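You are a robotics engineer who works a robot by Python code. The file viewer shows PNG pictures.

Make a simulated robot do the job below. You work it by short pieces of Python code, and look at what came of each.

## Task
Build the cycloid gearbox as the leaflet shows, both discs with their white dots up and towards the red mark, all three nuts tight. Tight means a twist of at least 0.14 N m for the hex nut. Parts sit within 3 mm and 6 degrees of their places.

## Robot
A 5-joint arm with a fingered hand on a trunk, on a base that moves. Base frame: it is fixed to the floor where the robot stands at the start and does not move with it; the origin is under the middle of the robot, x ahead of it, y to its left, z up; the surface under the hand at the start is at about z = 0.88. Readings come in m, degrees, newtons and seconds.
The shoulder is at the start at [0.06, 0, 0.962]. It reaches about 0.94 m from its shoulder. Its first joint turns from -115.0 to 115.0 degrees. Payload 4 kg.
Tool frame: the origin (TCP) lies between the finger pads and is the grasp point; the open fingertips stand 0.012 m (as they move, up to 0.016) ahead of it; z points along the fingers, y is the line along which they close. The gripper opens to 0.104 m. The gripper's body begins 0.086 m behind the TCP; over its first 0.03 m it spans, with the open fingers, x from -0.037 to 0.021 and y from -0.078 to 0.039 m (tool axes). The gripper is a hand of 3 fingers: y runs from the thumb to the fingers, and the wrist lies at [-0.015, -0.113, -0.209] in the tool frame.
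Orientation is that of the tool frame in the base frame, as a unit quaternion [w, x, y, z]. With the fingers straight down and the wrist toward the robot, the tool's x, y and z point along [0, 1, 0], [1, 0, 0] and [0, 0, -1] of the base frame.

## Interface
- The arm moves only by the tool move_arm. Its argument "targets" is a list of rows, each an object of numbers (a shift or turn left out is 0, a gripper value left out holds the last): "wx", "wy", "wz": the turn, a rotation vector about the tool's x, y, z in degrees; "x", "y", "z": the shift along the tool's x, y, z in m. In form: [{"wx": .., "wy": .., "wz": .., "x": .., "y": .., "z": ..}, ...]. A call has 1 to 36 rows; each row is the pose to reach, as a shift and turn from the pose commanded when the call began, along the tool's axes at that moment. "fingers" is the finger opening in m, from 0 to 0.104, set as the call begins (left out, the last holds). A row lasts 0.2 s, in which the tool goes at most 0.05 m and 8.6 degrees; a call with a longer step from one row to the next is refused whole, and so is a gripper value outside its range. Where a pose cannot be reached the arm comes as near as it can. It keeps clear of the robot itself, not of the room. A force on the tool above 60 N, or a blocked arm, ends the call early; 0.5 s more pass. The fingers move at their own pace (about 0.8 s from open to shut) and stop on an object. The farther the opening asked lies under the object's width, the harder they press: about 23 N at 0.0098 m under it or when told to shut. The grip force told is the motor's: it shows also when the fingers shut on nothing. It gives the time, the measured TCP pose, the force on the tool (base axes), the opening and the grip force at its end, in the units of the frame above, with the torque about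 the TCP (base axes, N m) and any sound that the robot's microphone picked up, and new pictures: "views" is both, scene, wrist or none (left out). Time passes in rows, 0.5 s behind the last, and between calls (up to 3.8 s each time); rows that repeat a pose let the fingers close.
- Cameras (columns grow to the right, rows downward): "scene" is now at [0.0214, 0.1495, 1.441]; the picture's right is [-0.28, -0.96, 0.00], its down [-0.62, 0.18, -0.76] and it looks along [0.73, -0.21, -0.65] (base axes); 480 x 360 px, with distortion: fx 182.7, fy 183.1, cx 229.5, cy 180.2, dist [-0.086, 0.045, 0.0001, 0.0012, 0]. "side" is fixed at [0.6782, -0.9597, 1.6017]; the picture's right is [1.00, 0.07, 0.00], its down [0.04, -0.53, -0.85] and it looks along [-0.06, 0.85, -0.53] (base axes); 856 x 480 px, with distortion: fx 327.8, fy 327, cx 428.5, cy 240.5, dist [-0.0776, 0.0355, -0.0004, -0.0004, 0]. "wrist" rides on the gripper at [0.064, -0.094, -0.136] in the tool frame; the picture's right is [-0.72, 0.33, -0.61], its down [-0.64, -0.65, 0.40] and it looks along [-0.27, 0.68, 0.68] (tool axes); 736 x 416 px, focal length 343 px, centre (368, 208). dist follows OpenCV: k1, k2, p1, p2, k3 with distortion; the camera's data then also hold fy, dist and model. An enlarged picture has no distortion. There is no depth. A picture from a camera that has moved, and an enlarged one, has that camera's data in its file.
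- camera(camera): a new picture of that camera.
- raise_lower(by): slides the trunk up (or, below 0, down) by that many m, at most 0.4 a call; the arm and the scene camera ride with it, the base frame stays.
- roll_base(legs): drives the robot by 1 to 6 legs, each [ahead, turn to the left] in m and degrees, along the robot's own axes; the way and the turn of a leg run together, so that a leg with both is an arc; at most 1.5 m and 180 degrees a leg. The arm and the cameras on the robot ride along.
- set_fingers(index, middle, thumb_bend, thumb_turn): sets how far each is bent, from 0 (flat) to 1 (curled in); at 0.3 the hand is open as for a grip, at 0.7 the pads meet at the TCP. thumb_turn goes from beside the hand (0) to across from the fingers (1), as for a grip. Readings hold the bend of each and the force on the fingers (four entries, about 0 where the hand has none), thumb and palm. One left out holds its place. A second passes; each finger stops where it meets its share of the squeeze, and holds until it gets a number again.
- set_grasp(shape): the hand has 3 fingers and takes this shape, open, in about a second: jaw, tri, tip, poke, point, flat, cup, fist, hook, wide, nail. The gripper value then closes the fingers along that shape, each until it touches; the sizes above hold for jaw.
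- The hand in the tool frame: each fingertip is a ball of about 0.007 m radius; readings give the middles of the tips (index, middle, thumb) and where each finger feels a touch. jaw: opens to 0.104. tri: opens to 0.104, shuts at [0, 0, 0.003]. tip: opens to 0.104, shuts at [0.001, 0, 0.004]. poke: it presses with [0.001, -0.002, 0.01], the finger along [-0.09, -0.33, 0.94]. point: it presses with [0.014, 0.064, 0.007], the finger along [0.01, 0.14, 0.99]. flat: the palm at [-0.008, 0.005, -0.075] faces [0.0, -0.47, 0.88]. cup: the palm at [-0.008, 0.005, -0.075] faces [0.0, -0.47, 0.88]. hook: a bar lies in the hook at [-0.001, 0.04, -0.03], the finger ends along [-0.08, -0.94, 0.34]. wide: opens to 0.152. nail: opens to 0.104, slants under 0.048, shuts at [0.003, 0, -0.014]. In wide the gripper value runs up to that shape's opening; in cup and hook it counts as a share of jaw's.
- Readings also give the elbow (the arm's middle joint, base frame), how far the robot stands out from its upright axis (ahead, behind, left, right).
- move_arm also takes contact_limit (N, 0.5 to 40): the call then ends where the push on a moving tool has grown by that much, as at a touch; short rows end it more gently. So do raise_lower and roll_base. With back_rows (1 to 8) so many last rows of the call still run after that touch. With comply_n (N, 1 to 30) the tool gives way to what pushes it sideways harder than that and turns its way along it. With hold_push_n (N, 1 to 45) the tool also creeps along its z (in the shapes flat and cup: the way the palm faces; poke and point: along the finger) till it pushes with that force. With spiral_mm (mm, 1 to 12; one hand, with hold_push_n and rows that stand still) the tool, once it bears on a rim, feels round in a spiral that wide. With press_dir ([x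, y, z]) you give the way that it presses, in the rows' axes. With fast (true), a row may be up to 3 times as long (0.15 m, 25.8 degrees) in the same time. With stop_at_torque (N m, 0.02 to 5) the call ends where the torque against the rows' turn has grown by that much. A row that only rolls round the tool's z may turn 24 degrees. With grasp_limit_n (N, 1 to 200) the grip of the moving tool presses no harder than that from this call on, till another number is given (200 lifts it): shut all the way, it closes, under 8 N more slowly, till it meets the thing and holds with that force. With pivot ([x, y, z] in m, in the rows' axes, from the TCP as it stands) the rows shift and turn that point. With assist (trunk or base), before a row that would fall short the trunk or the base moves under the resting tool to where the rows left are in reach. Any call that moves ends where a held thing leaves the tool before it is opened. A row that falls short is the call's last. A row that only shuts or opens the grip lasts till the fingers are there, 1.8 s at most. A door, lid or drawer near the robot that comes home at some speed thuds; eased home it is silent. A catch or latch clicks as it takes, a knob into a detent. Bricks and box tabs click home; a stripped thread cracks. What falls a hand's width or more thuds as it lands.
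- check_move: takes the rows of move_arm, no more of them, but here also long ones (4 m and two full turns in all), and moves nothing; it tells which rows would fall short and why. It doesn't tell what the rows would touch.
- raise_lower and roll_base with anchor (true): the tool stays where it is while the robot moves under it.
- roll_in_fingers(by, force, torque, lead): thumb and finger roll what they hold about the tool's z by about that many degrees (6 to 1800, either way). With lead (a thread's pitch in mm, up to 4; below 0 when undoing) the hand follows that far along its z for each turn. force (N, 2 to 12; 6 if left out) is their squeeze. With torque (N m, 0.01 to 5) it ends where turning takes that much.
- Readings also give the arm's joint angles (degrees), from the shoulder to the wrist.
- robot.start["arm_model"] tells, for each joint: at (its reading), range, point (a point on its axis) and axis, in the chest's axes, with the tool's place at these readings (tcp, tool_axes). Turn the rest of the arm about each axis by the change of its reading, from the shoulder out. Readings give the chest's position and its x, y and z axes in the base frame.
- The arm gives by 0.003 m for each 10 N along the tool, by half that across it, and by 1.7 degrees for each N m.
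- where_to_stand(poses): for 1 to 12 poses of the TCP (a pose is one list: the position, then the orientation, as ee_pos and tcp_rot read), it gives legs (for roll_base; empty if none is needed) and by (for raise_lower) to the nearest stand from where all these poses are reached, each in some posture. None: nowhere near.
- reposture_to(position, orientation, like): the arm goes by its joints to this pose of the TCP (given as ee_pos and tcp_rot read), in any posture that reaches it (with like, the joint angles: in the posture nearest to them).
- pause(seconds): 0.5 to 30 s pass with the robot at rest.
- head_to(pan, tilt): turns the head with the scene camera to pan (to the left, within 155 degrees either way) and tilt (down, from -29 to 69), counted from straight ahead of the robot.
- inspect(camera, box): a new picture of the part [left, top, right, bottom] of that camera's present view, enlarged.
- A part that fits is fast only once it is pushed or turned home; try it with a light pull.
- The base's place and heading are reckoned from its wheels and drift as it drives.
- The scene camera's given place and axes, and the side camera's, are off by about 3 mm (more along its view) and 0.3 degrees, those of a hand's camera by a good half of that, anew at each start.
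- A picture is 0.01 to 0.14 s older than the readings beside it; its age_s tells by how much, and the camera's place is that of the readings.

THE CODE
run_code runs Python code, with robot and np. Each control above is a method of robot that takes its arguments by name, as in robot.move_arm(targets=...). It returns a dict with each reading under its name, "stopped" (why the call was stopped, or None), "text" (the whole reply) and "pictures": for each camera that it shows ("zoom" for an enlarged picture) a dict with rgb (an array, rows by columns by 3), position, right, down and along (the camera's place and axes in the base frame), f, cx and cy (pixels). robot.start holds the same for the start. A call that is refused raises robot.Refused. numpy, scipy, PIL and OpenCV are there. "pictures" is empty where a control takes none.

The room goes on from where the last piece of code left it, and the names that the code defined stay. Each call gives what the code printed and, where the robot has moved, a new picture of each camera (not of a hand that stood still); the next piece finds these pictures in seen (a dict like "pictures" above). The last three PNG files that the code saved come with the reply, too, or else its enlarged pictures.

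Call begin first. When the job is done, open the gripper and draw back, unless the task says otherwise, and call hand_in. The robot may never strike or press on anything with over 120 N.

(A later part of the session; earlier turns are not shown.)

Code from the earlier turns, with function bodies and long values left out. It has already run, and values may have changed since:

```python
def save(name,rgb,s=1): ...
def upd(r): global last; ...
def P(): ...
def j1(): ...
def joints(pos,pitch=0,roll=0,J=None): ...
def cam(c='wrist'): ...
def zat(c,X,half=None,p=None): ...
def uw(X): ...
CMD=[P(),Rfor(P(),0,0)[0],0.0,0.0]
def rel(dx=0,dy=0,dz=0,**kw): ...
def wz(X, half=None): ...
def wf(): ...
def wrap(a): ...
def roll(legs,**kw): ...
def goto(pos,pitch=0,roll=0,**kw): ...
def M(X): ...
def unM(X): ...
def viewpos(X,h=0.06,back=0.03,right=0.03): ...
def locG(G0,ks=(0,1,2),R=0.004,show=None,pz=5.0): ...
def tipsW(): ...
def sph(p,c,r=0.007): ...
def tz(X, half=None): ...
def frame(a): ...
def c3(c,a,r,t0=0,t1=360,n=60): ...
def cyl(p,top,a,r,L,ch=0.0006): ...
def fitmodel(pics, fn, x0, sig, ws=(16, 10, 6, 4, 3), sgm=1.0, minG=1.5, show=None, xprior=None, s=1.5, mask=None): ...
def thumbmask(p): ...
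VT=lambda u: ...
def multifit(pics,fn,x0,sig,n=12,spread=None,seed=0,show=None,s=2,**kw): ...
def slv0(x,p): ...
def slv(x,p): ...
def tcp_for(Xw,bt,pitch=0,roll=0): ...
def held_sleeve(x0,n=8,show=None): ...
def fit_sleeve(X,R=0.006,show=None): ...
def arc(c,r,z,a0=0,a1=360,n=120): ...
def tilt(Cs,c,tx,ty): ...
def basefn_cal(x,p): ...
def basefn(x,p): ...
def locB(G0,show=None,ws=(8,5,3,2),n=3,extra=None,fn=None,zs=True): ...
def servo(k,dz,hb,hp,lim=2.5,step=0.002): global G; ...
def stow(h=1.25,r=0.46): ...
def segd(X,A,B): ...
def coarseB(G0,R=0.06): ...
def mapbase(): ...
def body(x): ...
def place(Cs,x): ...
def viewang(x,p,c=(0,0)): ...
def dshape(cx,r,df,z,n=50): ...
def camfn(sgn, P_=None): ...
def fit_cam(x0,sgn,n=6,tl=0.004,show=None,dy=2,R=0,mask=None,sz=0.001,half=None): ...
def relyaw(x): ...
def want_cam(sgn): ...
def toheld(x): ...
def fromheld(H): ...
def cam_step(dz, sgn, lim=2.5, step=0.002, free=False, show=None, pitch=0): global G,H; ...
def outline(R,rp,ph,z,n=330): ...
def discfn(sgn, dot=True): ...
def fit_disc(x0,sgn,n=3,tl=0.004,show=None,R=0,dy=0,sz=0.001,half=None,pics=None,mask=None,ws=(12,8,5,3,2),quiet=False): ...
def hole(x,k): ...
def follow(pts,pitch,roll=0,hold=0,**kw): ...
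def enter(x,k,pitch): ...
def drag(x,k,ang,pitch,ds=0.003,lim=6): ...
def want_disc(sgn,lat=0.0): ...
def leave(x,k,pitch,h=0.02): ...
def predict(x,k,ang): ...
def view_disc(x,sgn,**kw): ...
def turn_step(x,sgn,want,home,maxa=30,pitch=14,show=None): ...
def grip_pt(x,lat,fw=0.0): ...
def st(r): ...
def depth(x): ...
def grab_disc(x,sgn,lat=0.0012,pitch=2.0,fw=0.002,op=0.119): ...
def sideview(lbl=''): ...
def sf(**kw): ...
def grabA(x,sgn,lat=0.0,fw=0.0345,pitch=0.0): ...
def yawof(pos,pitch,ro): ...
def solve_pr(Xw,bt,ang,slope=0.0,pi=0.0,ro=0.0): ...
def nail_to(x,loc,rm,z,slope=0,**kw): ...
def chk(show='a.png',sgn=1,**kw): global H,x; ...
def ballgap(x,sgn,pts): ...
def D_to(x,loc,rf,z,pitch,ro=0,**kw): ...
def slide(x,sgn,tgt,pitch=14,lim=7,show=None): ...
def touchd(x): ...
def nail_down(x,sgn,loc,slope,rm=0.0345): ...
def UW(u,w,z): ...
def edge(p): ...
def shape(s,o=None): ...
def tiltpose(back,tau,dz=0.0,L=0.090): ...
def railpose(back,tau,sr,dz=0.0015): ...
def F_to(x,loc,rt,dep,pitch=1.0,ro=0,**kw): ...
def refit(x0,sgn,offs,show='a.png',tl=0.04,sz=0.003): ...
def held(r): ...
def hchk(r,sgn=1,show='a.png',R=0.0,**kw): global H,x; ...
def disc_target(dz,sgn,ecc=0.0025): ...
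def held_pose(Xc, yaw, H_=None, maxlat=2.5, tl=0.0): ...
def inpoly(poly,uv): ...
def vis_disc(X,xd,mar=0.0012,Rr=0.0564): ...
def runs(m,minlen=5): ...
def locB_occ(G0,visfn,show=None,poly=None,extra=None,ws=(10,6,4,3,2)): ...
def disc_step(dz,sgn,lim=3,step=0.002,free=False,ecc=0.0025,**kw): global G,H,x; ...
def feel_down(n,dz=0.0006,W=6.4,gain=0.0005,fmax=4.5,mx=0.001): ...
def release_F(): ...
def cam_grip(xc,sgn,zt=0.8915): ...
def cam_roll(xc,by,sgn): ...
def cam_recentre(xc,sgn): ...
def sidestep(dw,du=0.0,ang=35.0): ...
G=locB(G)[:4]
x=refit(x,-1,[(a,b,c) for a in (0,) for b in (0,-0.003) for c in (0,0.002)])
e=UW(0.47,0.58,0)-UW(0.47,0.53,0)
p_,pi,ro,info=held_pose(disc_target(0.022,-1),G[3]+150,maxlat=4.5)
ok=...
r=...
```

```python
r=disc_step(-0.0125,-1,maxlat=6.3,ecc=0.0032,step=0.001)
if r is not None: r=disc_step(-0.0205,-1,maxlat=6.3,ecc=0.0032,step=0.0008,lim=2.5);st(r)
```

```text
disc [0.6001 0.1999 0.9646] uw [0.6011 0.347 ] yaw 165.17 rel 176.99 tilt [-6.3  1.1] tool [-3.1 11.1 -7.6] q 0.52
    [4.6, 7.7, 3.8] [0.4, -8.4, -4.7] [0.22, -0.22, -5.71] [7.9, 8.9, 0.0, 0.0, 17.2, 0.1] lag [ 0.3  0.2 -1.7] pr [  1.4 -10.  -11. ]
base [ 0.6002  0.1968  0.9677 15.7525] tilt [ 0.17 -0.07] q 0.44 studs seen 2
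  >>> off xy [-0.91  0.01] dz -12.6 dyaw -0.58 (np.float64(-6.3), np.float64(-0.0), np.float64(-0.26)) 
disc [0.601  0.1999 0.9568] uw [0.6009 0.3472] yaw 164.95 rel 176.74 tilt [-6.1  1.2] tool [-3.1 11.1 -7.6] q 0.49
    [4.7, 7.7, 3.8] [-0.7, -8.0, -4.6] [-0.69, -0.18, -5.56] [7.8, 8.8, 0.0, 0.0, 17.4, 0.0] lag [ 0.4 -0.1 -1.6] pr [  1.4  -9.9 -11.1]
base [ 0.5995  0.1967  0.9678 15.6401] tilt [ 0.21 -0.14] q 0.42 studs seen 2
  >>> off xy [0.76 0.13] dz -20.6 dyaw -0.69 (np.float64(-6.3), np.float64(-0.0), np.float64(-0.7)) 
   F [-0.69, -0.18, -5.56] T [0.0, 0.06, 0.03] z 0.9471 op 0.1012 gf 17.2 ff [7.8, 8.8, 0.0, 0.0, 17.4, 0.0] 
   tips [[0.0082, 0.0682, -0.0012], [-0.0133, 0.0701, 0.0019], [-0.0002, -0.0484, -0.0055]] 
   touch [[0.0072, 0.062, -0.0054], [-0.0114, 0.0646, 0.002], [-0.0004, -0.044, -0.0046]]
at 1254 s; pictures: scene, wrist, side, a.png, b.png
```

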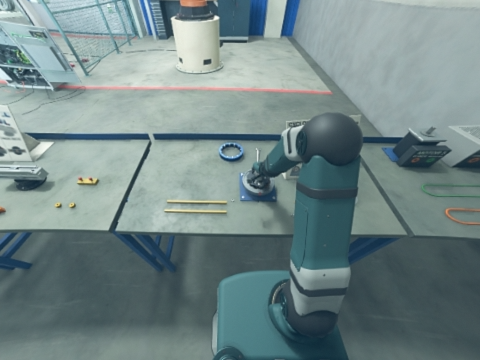

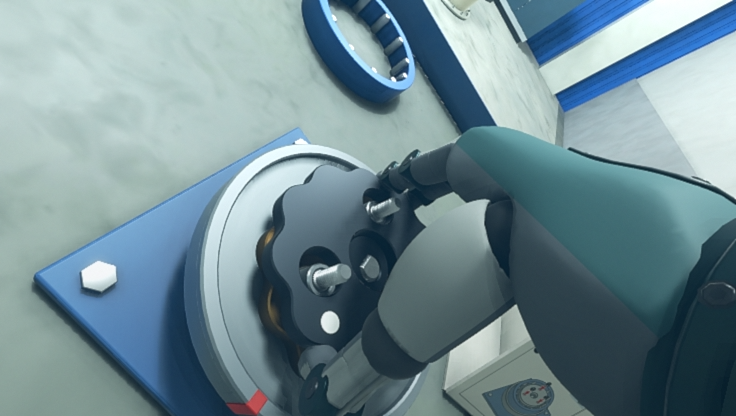

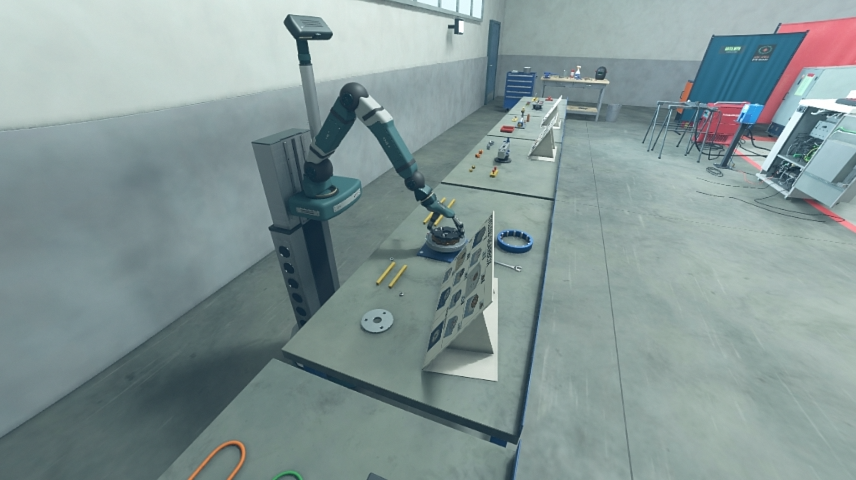

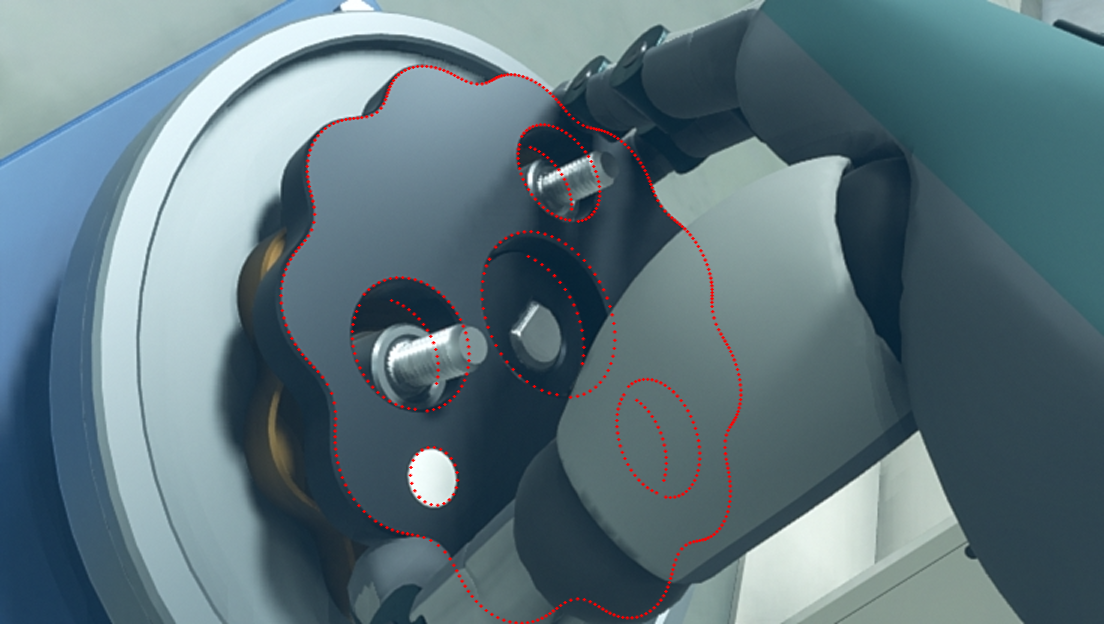

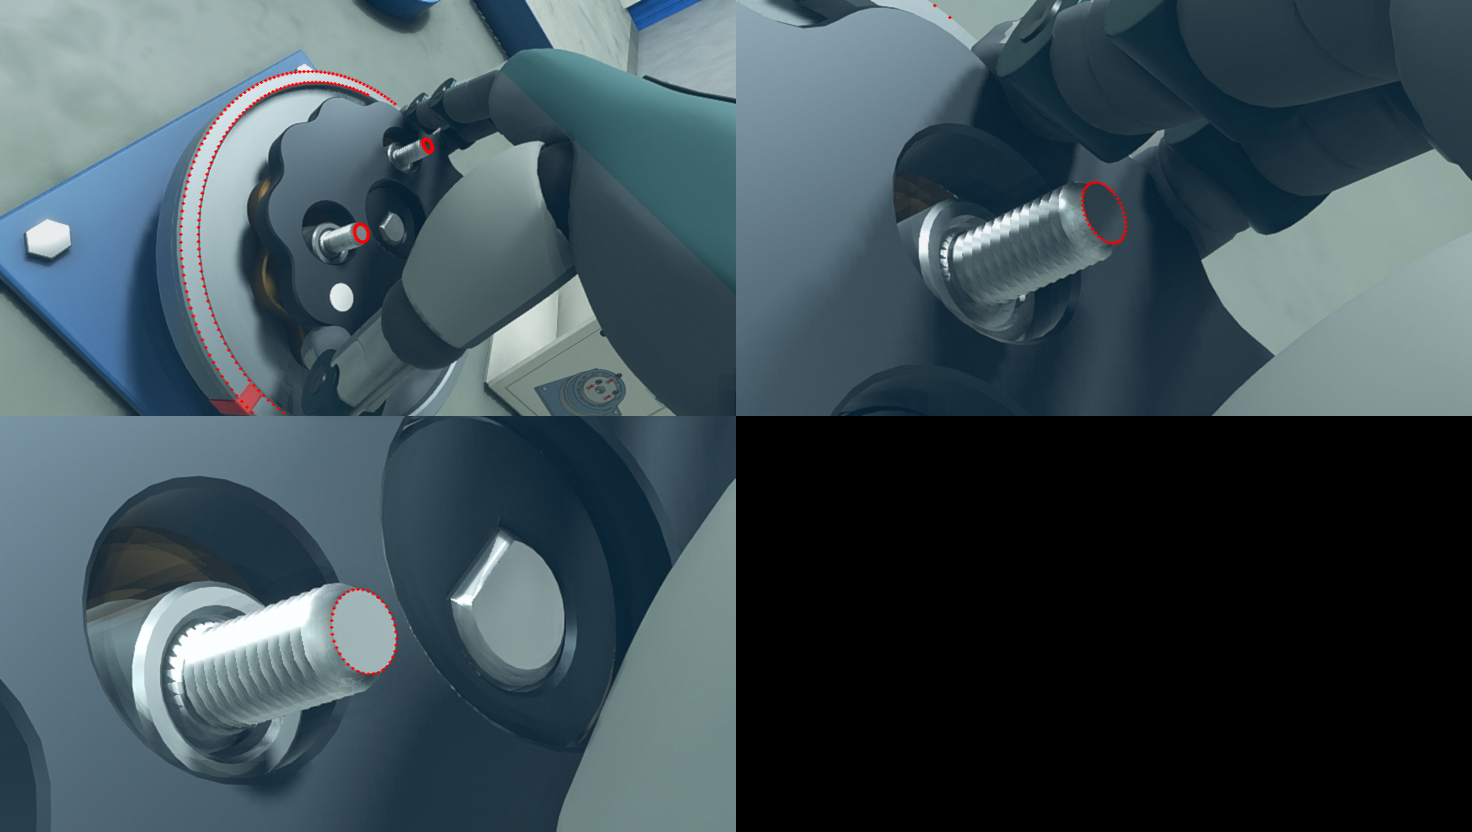

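```python
r=feel_down(10,dz=0.0007,W=5.7,fmax=4.0)
hchk(r,-1);G=locB_occ(G,lambda C:vis_disc(C,x),show='b.png');d=x[:3]-disc_target(0,-1);print('off',(d*1e3).round(2),wrap(x[3]-G[3]-150));st(r)
```

```text
0 [-0.34 -0.09 -0.7 ] F [-0.51, 0.01, -5.75] T [0.02, 0.05, 0.02] z 0.9471 ff [7.8, 8.8, 0.0, 0.0, 17.3, 0.1] 
1 [-0.26  0.   -0.7 ] F [-0.82, -0.58, -4.55] T [0.04, 0.04, -0.02] z 0.9467 ff [8.3, 9.0, 0.1, 0.0, 17.9, 0.0] 
2 [-0.41 -0.29 -0.7 ] F [0.23, 0.22, -4.92] T [0.07, 0.06, 0.0] z 0.9447 ff [8.6, 9.1, 0.1, 0.0, 17.2, 0.0] 
3 [ 0.   0.  -0.7] F [0.48, 0.08, -4.45] T [0.04, 0.05, 0.03] z 0.9442 ff [8.6, 8.9, 0.0, 0.0, 17.8, 0.0] 
4 [ 0.   0.  -0.7] F [0.28, -0.05, -4.14] T [0.06, 0.04, -0.01] z 0.9442 ff [8.7, 9.0, 0.0, 0.0, 17.7, 0.0] 
5 [ 0.   0.  -0.7] F [-0.29, 1.2, -3.01] T [0.06, 0.1, -0.01] z 0.9441 ff [8.7, 9.1, 0.1, 0.0, 18.9, 0.1] 
6 [-0.14  0.6  -0.7 ] F [1.21, 0.38, -1.04] T [0.04, 0.12, -0.07] z 0.9435 ff [9.6, 9.6, 0.0, 0.0, 18.8, 0.0] 
7 [0.6  0.19 0.  ] F [-0.34, -0.51, -1.91] T [0.04, 0.08, 0.0] z 0.9435 ff [8.9, 9.5, 0.1, 0.0, 19.1, 0.0] 
8 [-0.17 -0.26 -0.7 ] F [-0.89, -0.44, -0.7] T [0.05, 0.14, -0.02] z 0.9433 ff [9.1, 9.6, 0.1, 0.0, 20.5, 0.0] 
9 [-0.44 -0.22  0.  ] F [0.28, 1.63, -0.07] T [0.06, 0.17, -0.01] z 0.9432 ff [9.6, 9.4, 0.0, 0.1, 20.3, 0.0] 
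disc [0.5982 0.2006 0.9526] uw [0.5987 0.3474] yaw 164.72 rel 176.54 tilt [-1.7  1.3] tool [-2.6  9.4 -9.1] q 0.47
    [6.5, 7.6, 5.8] [-2.1, -6.1, -7.8] [0.28, 1.63, -0.07] [9.6, 9.4, 0.0, 0.1, 20.3, 0.0] lag [-0.8  0.3  0.1] pr [  1.3 -10.1 -11. ]
base [ 0.6     0.1968  0.9663 15.6288] tilt [ 0.12 -0.35] q 0.41 studs seen 2
off [ -2.42   1.41 -23.35] -0.9042159106621455
   F [0.28, 1.63, -0.07] T [0.06, 0.17, -0.01] z 0.9432 op 0.1018 gf 19.9 ff [9.6, 9.4, 0.0, 0.1, 20.3, 0.0] 
   tips [[0.0079, 0.0687, -0.0012], [-0.0137, 0.0701, 0.0016], [-0.0002, -0.0484, -0.0055]] 
   touch [[0.007, 0.0624, -0.0058], [-0.0122, 0.0664, -0.0001], [-0.0012, -0.0434, -0.0033]]
at 1265 s; pictures: scene, wrist, side, a.png, b.png
```

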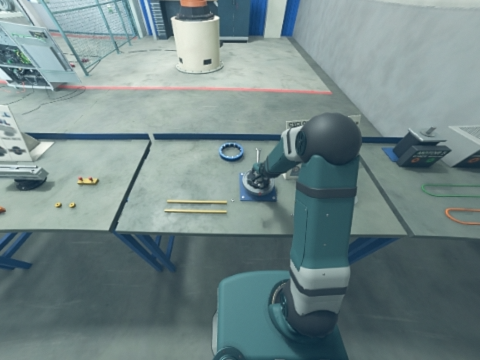

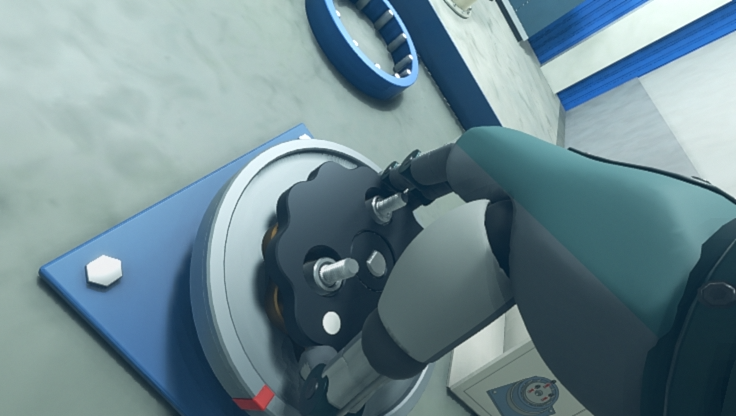

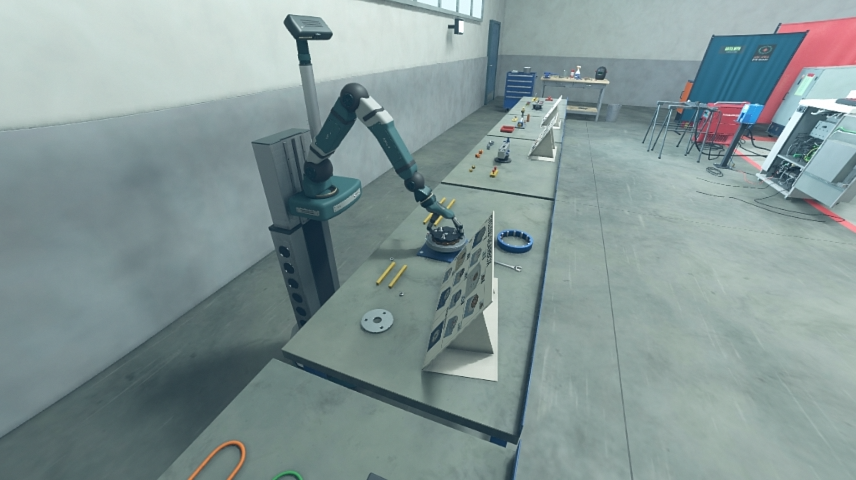

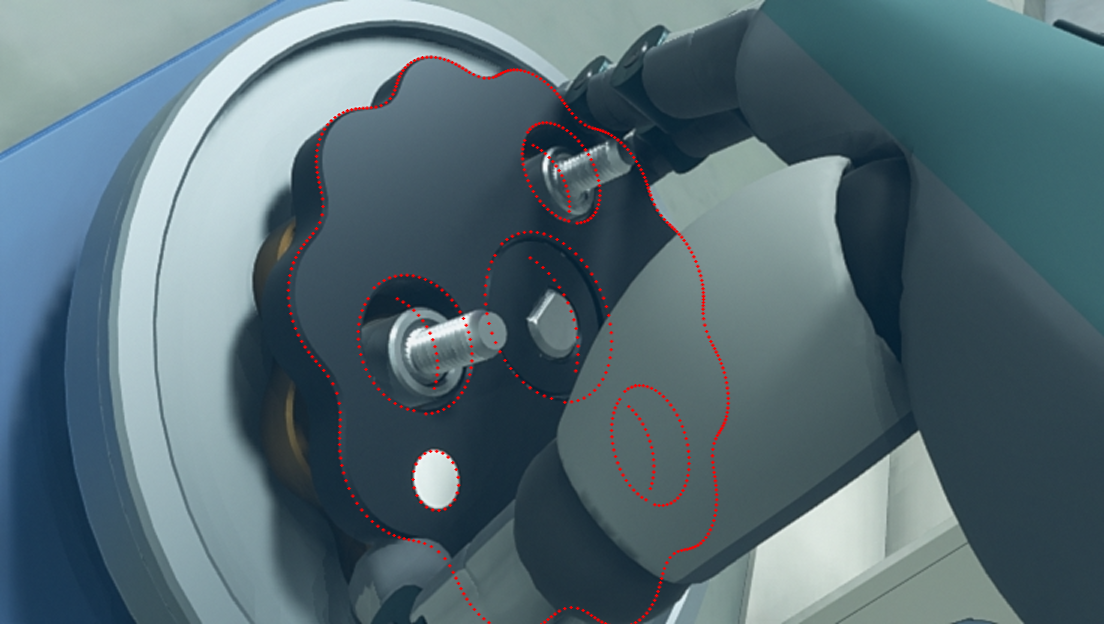

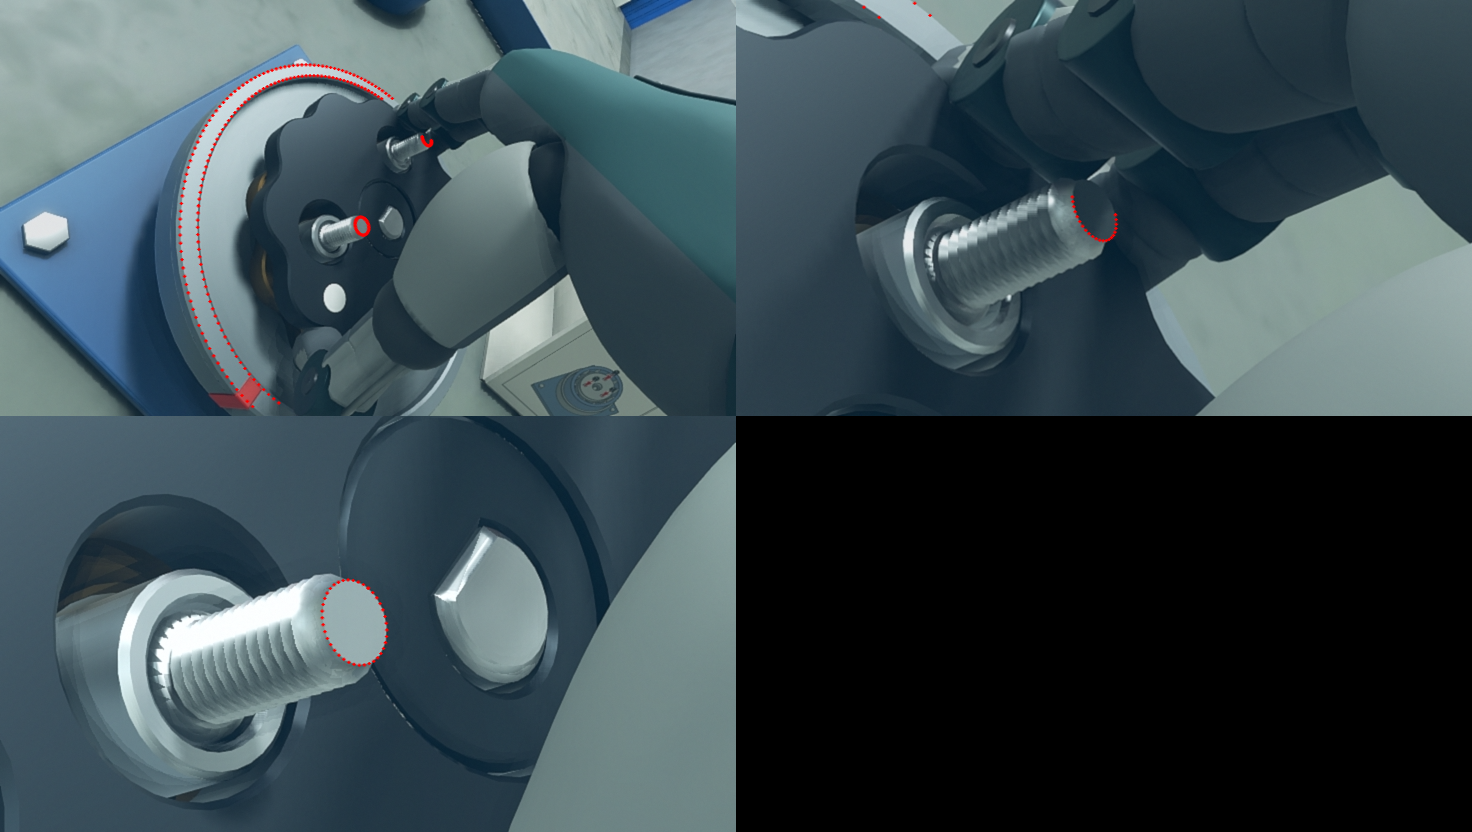

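```python
r=release_F()
r=rel(0,0,0.02,step=0.003,contact_limit=3,gain=0);r=rel(0,0,0.06,step=0.015,quiet=True)
shape('jaw',0.09)
goto(viewpos(G[:3],0.08,0.03,0.05),0,hold=1,gain=0,quiet=True)
G=locB(G)[:4];print(G)
y=np.r_[disc_target(-0.0278,-1),G[3]+150,0,0]
x=fit_disc(y,-1,tl=0.02,sz=0.001,show='a.png',half=170);print((x[:3]-y[:3])*1e3,wrap(x[3]-y[3]))
```

```text
{'index': 0.225, 'middle': 0.245} [[0.0074, 0.07, -0.0025], [-0.0149, 0.0684, 0.0025], [-0.0006, -0.0422, -0.0057]] [0.22, 0.25, 0.38, 0.99] 0.0977
   F [-2.04, 0.81, 1.66] [3.0, 2.5, 0.1, 0.1, 8.4, 0.0] None
   F [-0.58, -1.18, 3.24] [0.0, 3.3, 0.0, 0.0, 4.7, 0.0] [[0.0029, 0.0746, -0.0053], [-0.0068, 0.0746, 0.0024], [-0.0004, -0.0392, -0.0059]] None None
{'index': 0.18, 'middle': 0.2} [[0.0077, 0.0744, -0.0068], [-0.0083, 0.0762, 0.0008], [-0.0009, -0.0408, -0.006]] [0.19, 0.19, 0.38, 1.0] 0.1019
   F [0.15, -0.16, 2.05] [1.1, 0.7, 0.0, 0.0, 3.0, 0.0] None
   F [1.71, 0.37, 2.91] [0.0, 2.1, 0.1, 0.0, 1.0, 0.0] [[0.0077, 0.0776, -0.0072], [-0.0084, 0.0761, -0.0001], [-0.0019, -0.0405, -0.0075]] None None
{'index': 0.1, 'middle': 0.12} [[0.0102, 0.0852, -0.0133], [-0.0088, 0.0877, -0.0046], [-0.0027, -0.0412, -0.0074]] [0.11, 0.13, 0.14, 1.0] 0.1118
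   F [1.07, 0.12, 1.76] [0.1, 0.0, 0.0, 0.0, 1.7, 0.0] None
   F [-0.16, -0.21, 0.16] [0.0, 0.0, 0.0, 0.0, 0.0, 0.0] [[0.0102, 0.0852, -0.0133], [-0.0107, 0.0891, -0.0055], [-0.0005, -0.0412, -0.0064]] None None
t 1275.0 pos [0.5782 0.2028 0.9619] pitch/roll/az 1.5 -10.4 -11.5 F [-0.3, -0.4, -0.1] op 0.1124 gf 0.0   
jaw [[0.0056, 0.0478, 0.0054], [-0.0115, 0.0518, 0.0034], [-0.0001, -0.0529, 0.0025]] [0.36, 0.35, 0.36, 0.98]
[ 0.5976  0.1956  0.9654 15.9372]
disc [0.599  0.1983 0.9487] uw [0.6016 0.3468] yaw 166.56 rel 178.66 tilt [-0.4 -0.7] tool [53.8 23.6 97.6] q 0.73
[0.7967 0.2394 1.5542] 0.623892030116167
at 1280 s; pictures: scene, wrist, side, a.png
```

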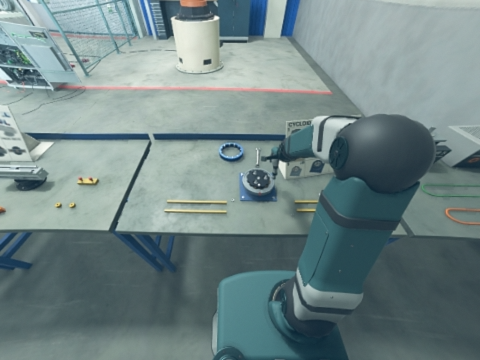

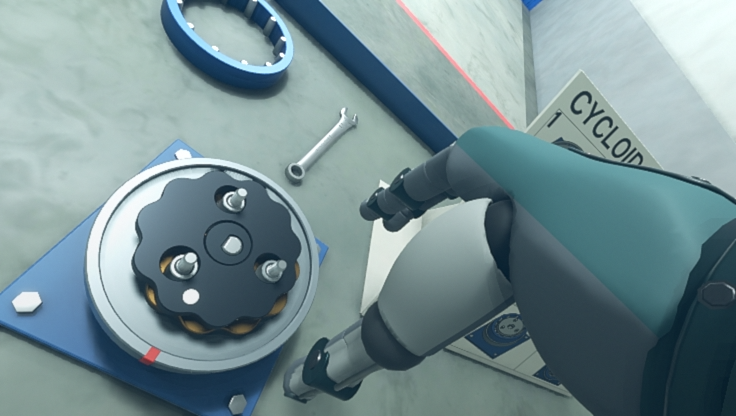

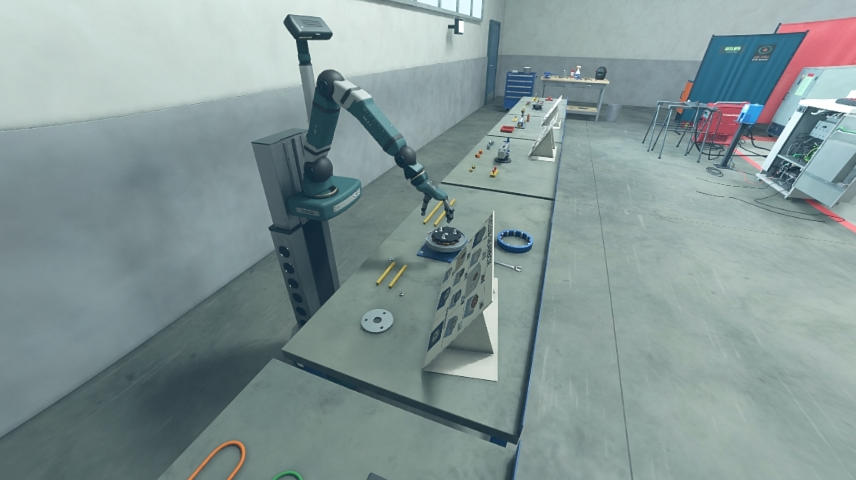

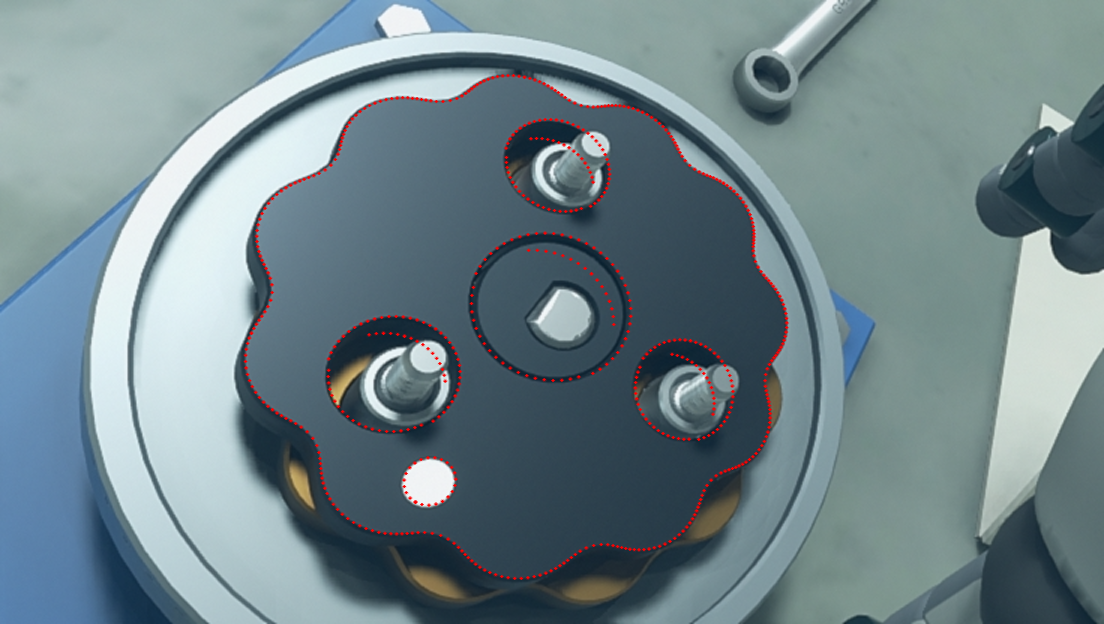

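```python
z1=wz(G[:3]-[0,0,0.018],62);save('a.png',z1['rgb'],1.5)
goto([CMD[0][0],CMD[0][1],1.08],0,quiet=True)
cr=M([0.965,0.203,0.908]);print(cr,uw(unM(cr)),joints(cr),np.linalg.norm(cr[:2]-j1()[:2]))
vp=viewpos(cr,0.09,0.06,0.04);goto(vp,0,hold=1,gain=0)
p=wf();save('b.png',wz(cr,200)['rgb'],2)
s=cam('scene');L=M([0.70,-0.22,1.0]);z2=zat('scene',L,45,s);save('c.png',z2['rgb'],3)
```

```text
[0.882  0.2694 0.908 ] [0.8593 0.4838] None 0.8163477096113222
t 1284.4 pos [0.8198 0.2373 0.9982] pitch/roll/az -0.2 0.2 -5.7 F [0.3, 0.4, 0.3] op 0.0923 gf 0.0
at 1284 s; pictures: scene, wrist, side, a.png, b.png, c.png
```

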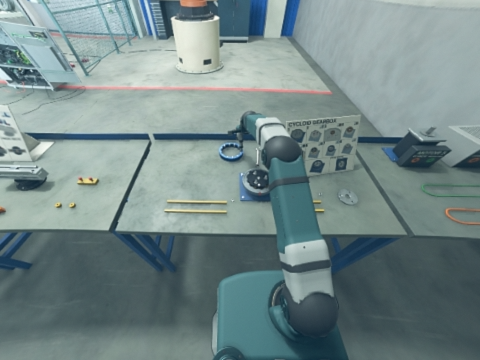

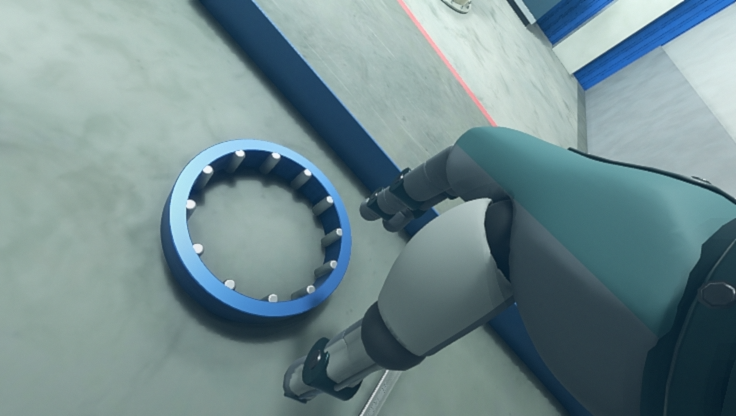

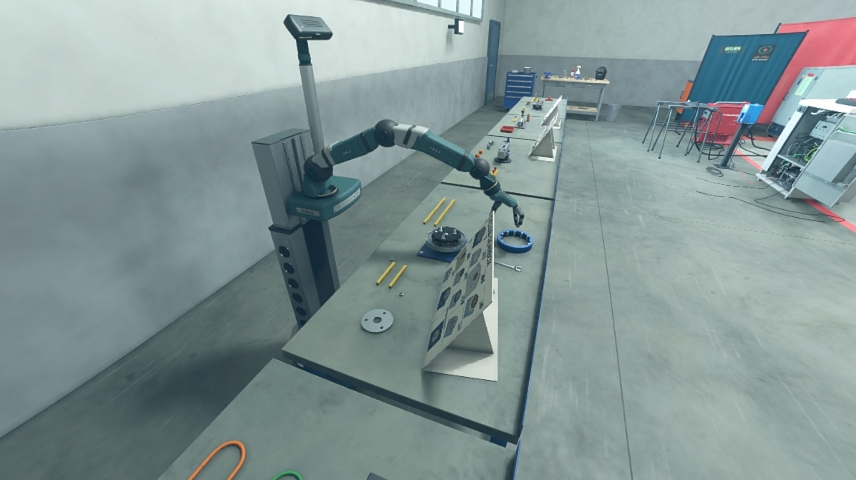

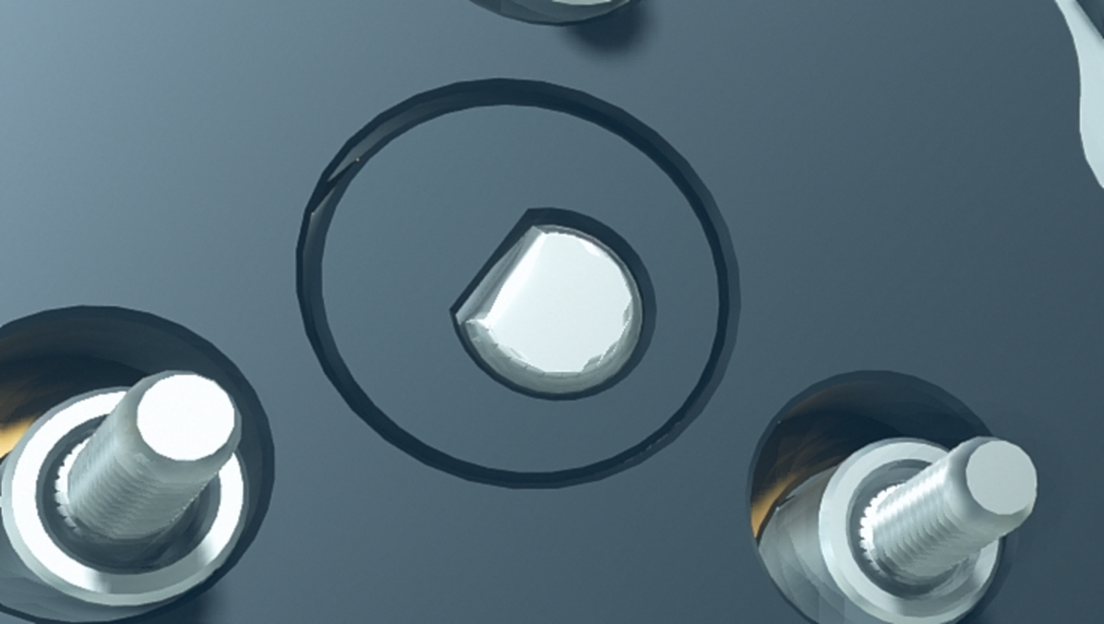

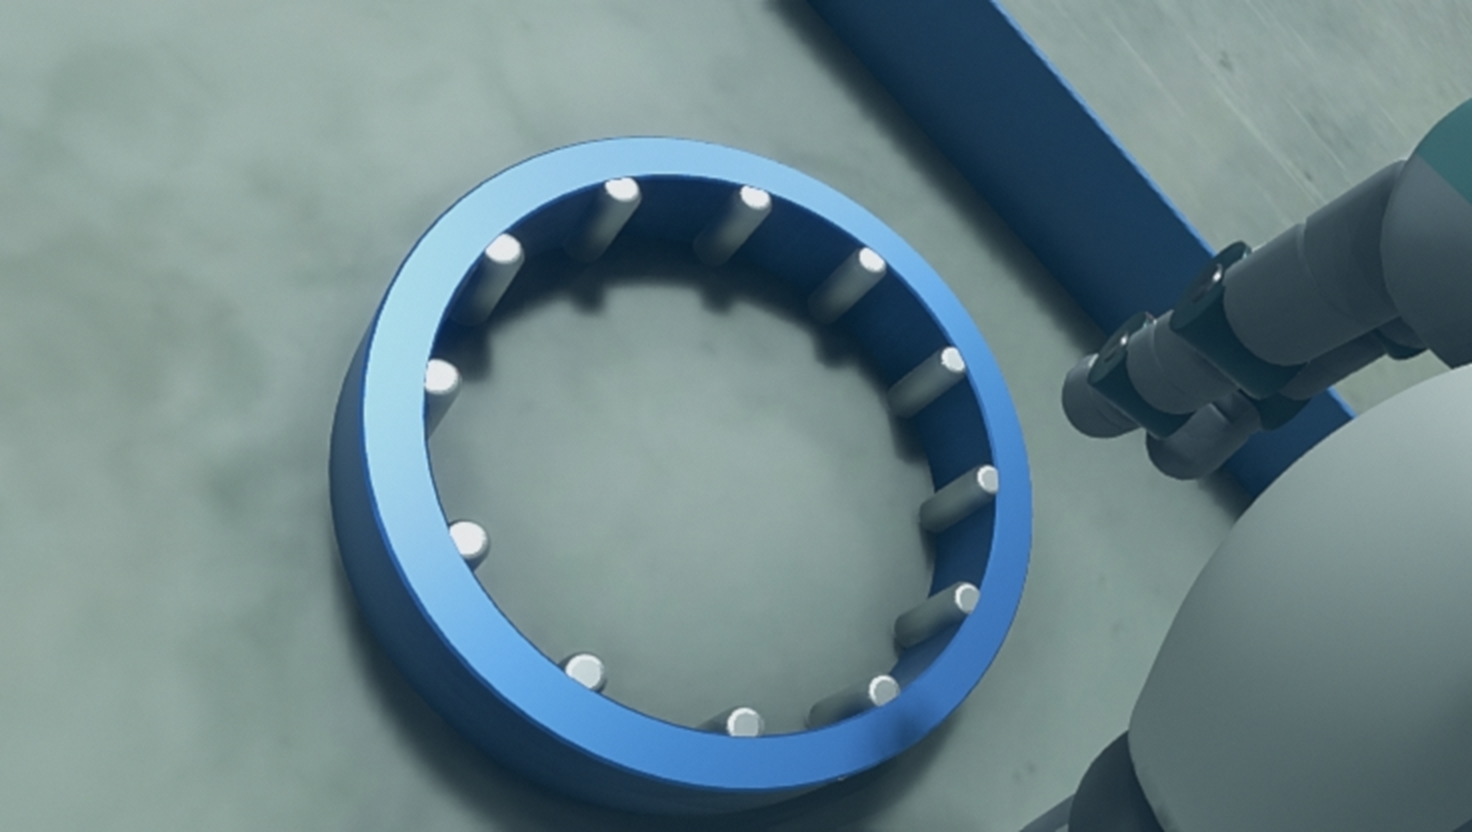

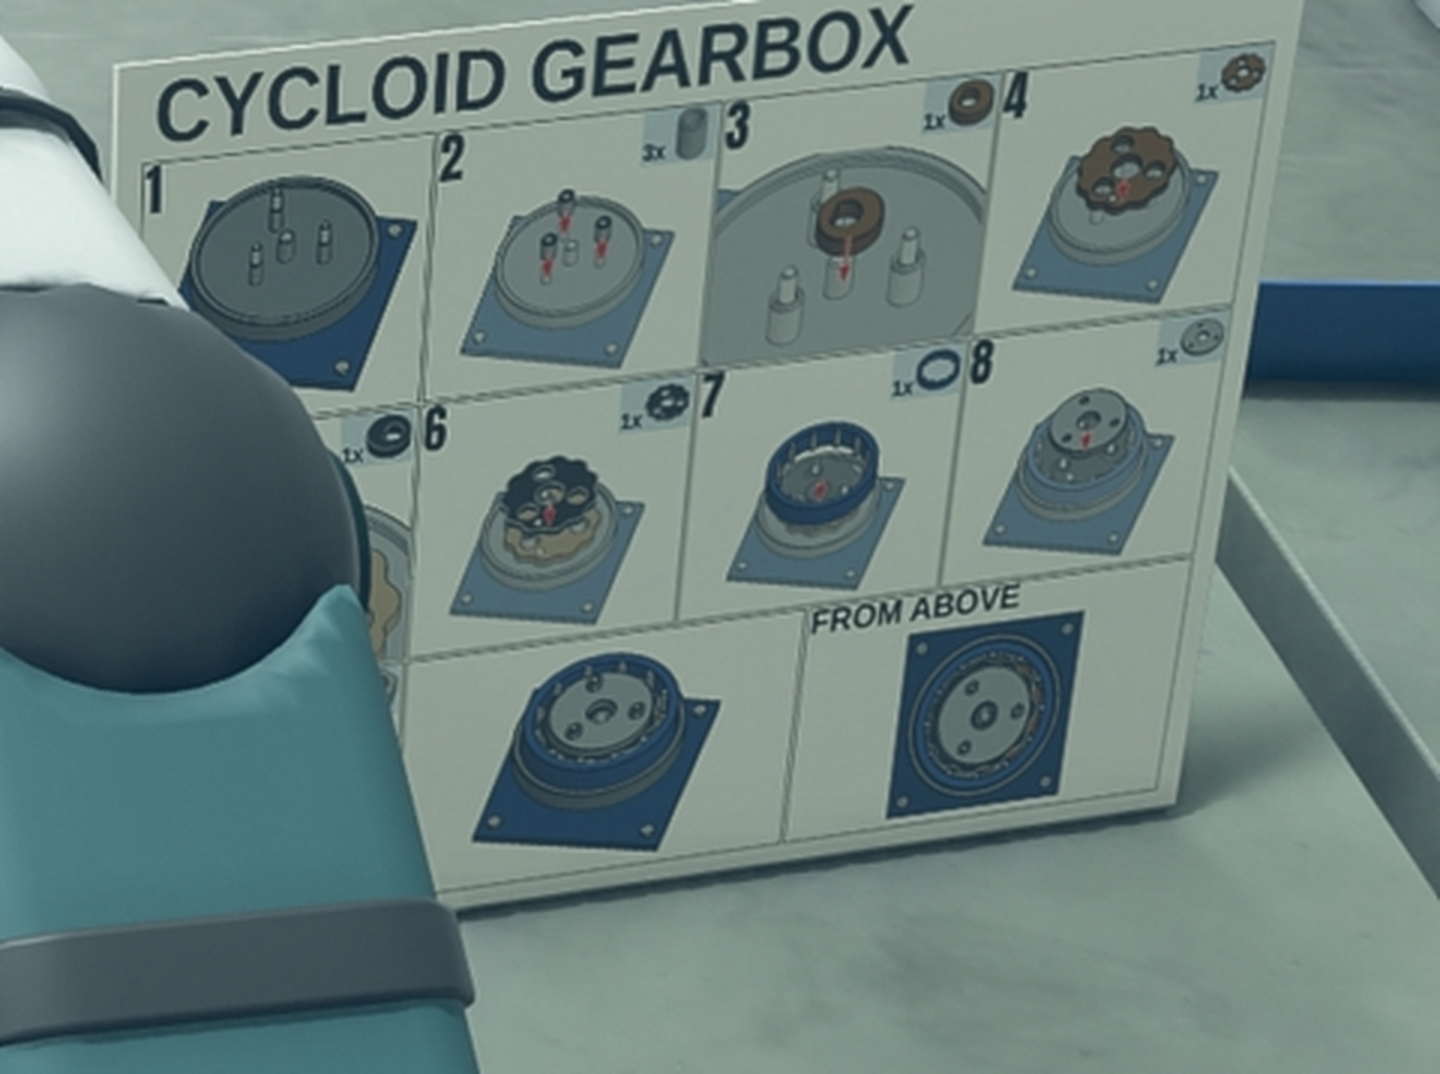

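```python
import inspect as _ins
print(P(), G)
r=robot.camera(camera='wrist'); save(r['pictures']['wrist']['rgb'],'w.png') if False else None
from PIL import Image
Image.fromarray(r['pictures']['wrist']['rgb']).save('w.png')
r2=robot.camera(camera='scene'); Image.fromarray(r2['pictures']['scene']['rgb']).resize((960,720)).save('s.png')
r3=robot.camera(camera='side'); Image.fromarray(r3['pictures']['side']['rgb']).save('sd.png')
```

```text
[0.8198 0.2373 0.9982] [ 0.5976  0.1956  0.9654 15.9372]
at 1284 s; pictures: w.png, s.png, sd.png
```

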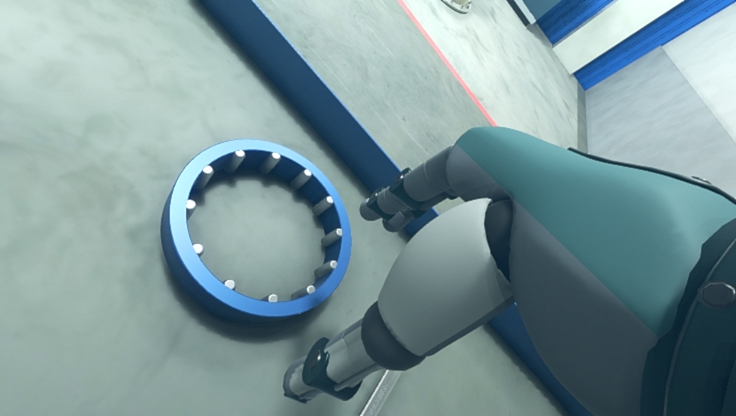

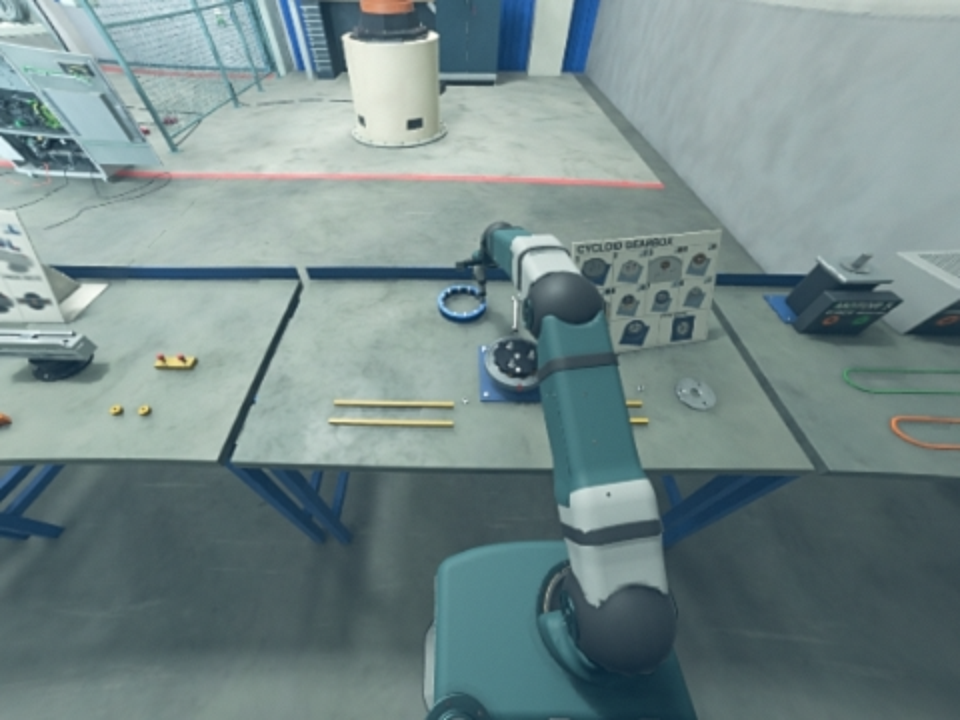

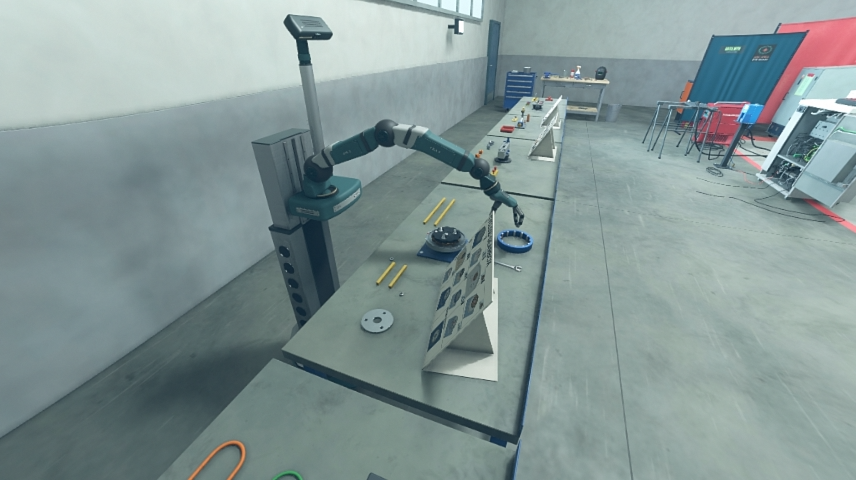

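```python
print()
z=robot.inspect(camera='scene',box=[280,105,370,180])
Image.fromarray(z['pictures']['zoom']['rgb']).save('leaf.png')
print(z['pictures']['zoom']['rgb'].shape)
```

```text
save (name, rgb, s=1) | zoom (cam, box) | f (G0, R=0.06) | tile (ims, cols) | ray (p, u, v) | bp (p, u, v, z) | proj (p, X) | tri (obs) | zs (box, u, v) | q2R (q) | R2q (R) | orth (R) | fk_chest (q) | Rz (a) | Ry (a) | upd (r) | P () | RR () | j1 () | Rfor (pos, pitch=0, roll=0, J=None) | cur_pr () | joints (pos, pitch=0, roll=0, J=None) | row (p0, Rc, p, R) | brief (r) | goto (pos, pitch=0, roll=0, **kw) | cam (c='wrist') | zat (c, X, half=None, p=None) | rect (p, c, half, n=700, grid=None) | unrect (c, half, u, v, n=700) | samp (p, X, g=None) | fitc (p, c, r, w=0.0012, sign=0, arc=None, fixr=False, it=3, na=120) | circ (c, r, n=90) | draw (p, curves, s=2, col=(255, 0, 0), dots=True) | snap (X, half=None, c='wrist') | addview () | corr (z, x) | resid (x, prior=True) | uw (X) | xy (u, w) | fing (o, n=3, **kw) | findc (p, c, r, R=0.006, sign=1, res=0.0001, arc=None) | studs (G, dz=0) | solveG (ob, G0, pz=1.0) | locG (G0, ks=(0, 1, 2), R=0.004, show=None, pz=5.0) | fitrz (p, cxy, pts, r0, z0) | st (r) | sync (gain=1.0) | rel (dx=0, dy=0, dz=0, **kw) | c3 (c, a, r, t0=0, t1=360, n=60) | camtool (p) | fix (p) | wz (X, half=None) | wf () | totool (X) | loc_sleeve (X, R=0.006) | aty (p, u, v, y) | basepose () | wrap (a) | roll (legs, **kw) | drive (u, w, hrel, back=None, **kw) | _goto (pos, pitch=0, roll=0, step=0.03, astep=6, hold=0, quiet=False, gain=None, **kw) | M (X) | unM (X) | viewpos (X, h=0.06, back=0.03, right=0.03) | findc2 (p, c, r, R, arc=None) | tipsW () | sph (p, c, r=0.007) | tz (X, half=None) | frame (a) | cyl (p, top, a, r, L, ch=0.0006) | fitmodel (pics, fn, x0, sig, ws=(16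, 10, 6, 4, 3), sgm=1.0, minG=1.5, show=None, xprior=None, s=1.5, mask=None) | slv (x, p) | thumbmask (p) | VT (u) | multifit (pics, fn, x0, sig, n=12, spread=None, seed=0, show=None, s=2, **kw) | slv0 (x, p) | tcp_for (Xw, bt, pitch=0, roll=0) | held_sleeve (x0, n=8, show=None) | fit_sleeve (X, R=0.006, show=None) | chk (show='a.png', sgn=1, **kw) | arc (c, r, z, a0=0, a1=360, n=120) | tilt (Cs, c, tx, ty) | basefn_cal (x, p) | basefn (x, p) | locB (G0, show=None, ws=(8, 5, 3, 2), n=3, extra=None, fn=None, zs=True) | servo (k, dz, hb, hp, lim=2.5, step=0.002) | stow (h=1.25, r=0.46) | segd (X, A, B) | coarseB (G0, R=0.06) | mapbase () | body (x) | place (Cs, x) | viewang (x, p, c=(0, 0)) | dshape (cx, r, df, z, n=50) | camfn (sgn, P_=None) | fit_cam (x0, sgn, n=6, tl=0.004, show=None, dy=2, R=0, mask=None, sz=0.001, half=None) | relyaw (x) | want_cam (sgn) | toheld (x) | fromheld (H) | cam_step (dz, sgn, lim=2.5, step=0.002, free=False, show=None, pitch=0) | outline (R, rp, ph, z, n=330) | discfn (sgn, dot=True) | fit_disc (x0, sgn, n=3, tl=0.004, show=None, R=0, dy=0, sz=0.001, half=None, pics=None, mask=None, ws=(12, 8, 5, 3, 2), quiet=False) | hole (x, k) | follow (pts, pitch, roll=0, hold=0, **kw) | enter (x, k, pitch) | drag (x, k, ang, pitch, ds=0.003, lim=6) | want_disc (sgn, lat=0.0) | leave (x, k, pitch, h=0.02) | predict (x, k, ang) | view_disc (x, sgn, **kw) | turn_step (x, sgn, want, home, maxa=30, pitch=14, show=None) | grip_pt (x, lat, fw=0.0) | depth (x) | grab_disc (x, sgn, lat=0.0012, pitch=2.0, fw=0.002, op=0.119) | sideview (lbl='') | sf (**kw) | grabA (x, sgn, lat=0.0, fw=0.0345, pitch=0.0) | yawof (pos, pitch, ro) | solve_pr (Xw, bt, ang, slope=0.0, pi=0.0, ro=0.0) | nail_to (x, loc, rm, z, slope=0, **kw) | ballgap (x, sgn, pts) | D_to (x, loc, rf,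 z, pitch, ro=0, **kw) | slide (x, sgn, tgt, pitch=14, lim=7, show=None) | touchd (x) | nail_down (x, sgn, loc, slope, rm=0.0345) | held (r) | UW (u, w, z) | edge (p) | shape (s, o=None) | tiltpose (back, tau, dz=0.0, L=0.09) | hchk (r, sgn=1, show='a.png', R=0.0, **kw) | railpose (back, tau, sr, dz=0.0015) | F_to (x, loc, rt, dep, pitch=1.0, ro=0, **kw) | refit (x0, sgn, offs, show='a.png', tl=0.04, sz=0.003) | disc_target (dz, sgn, ecc=0.0025) | held_pose (Xc, yaw, H_=None, maxlat=2.5, tl=0.0) | inpoly (poly, uv) | vis_disc (X, xd, mar=0.0012, Rr=0.0564) | runs (m, minlen=5) | locB_occ (G0, visfn, show=None, poly=None, extra=None, ws=(10, 6, 4, 3, 2)) | disc_step (dz, sgn, lim=3, step=0.002, free=False, ecc=0.0025, **kw) | feel_down (n, dz=0.0006, W=6.4, gain=0.0005, fmax=4.5, mx=0.001) | release_F () | cam_grip (xc, sgn, zt=0.8915) | cam_roll (xc, by, sgn) | cam_recentre (xc, sgn) | sidestep (dw, du=0.0, ang=35.0) | 
(358, 480, 3)
at 1284 s; pictures: leaf.png
```

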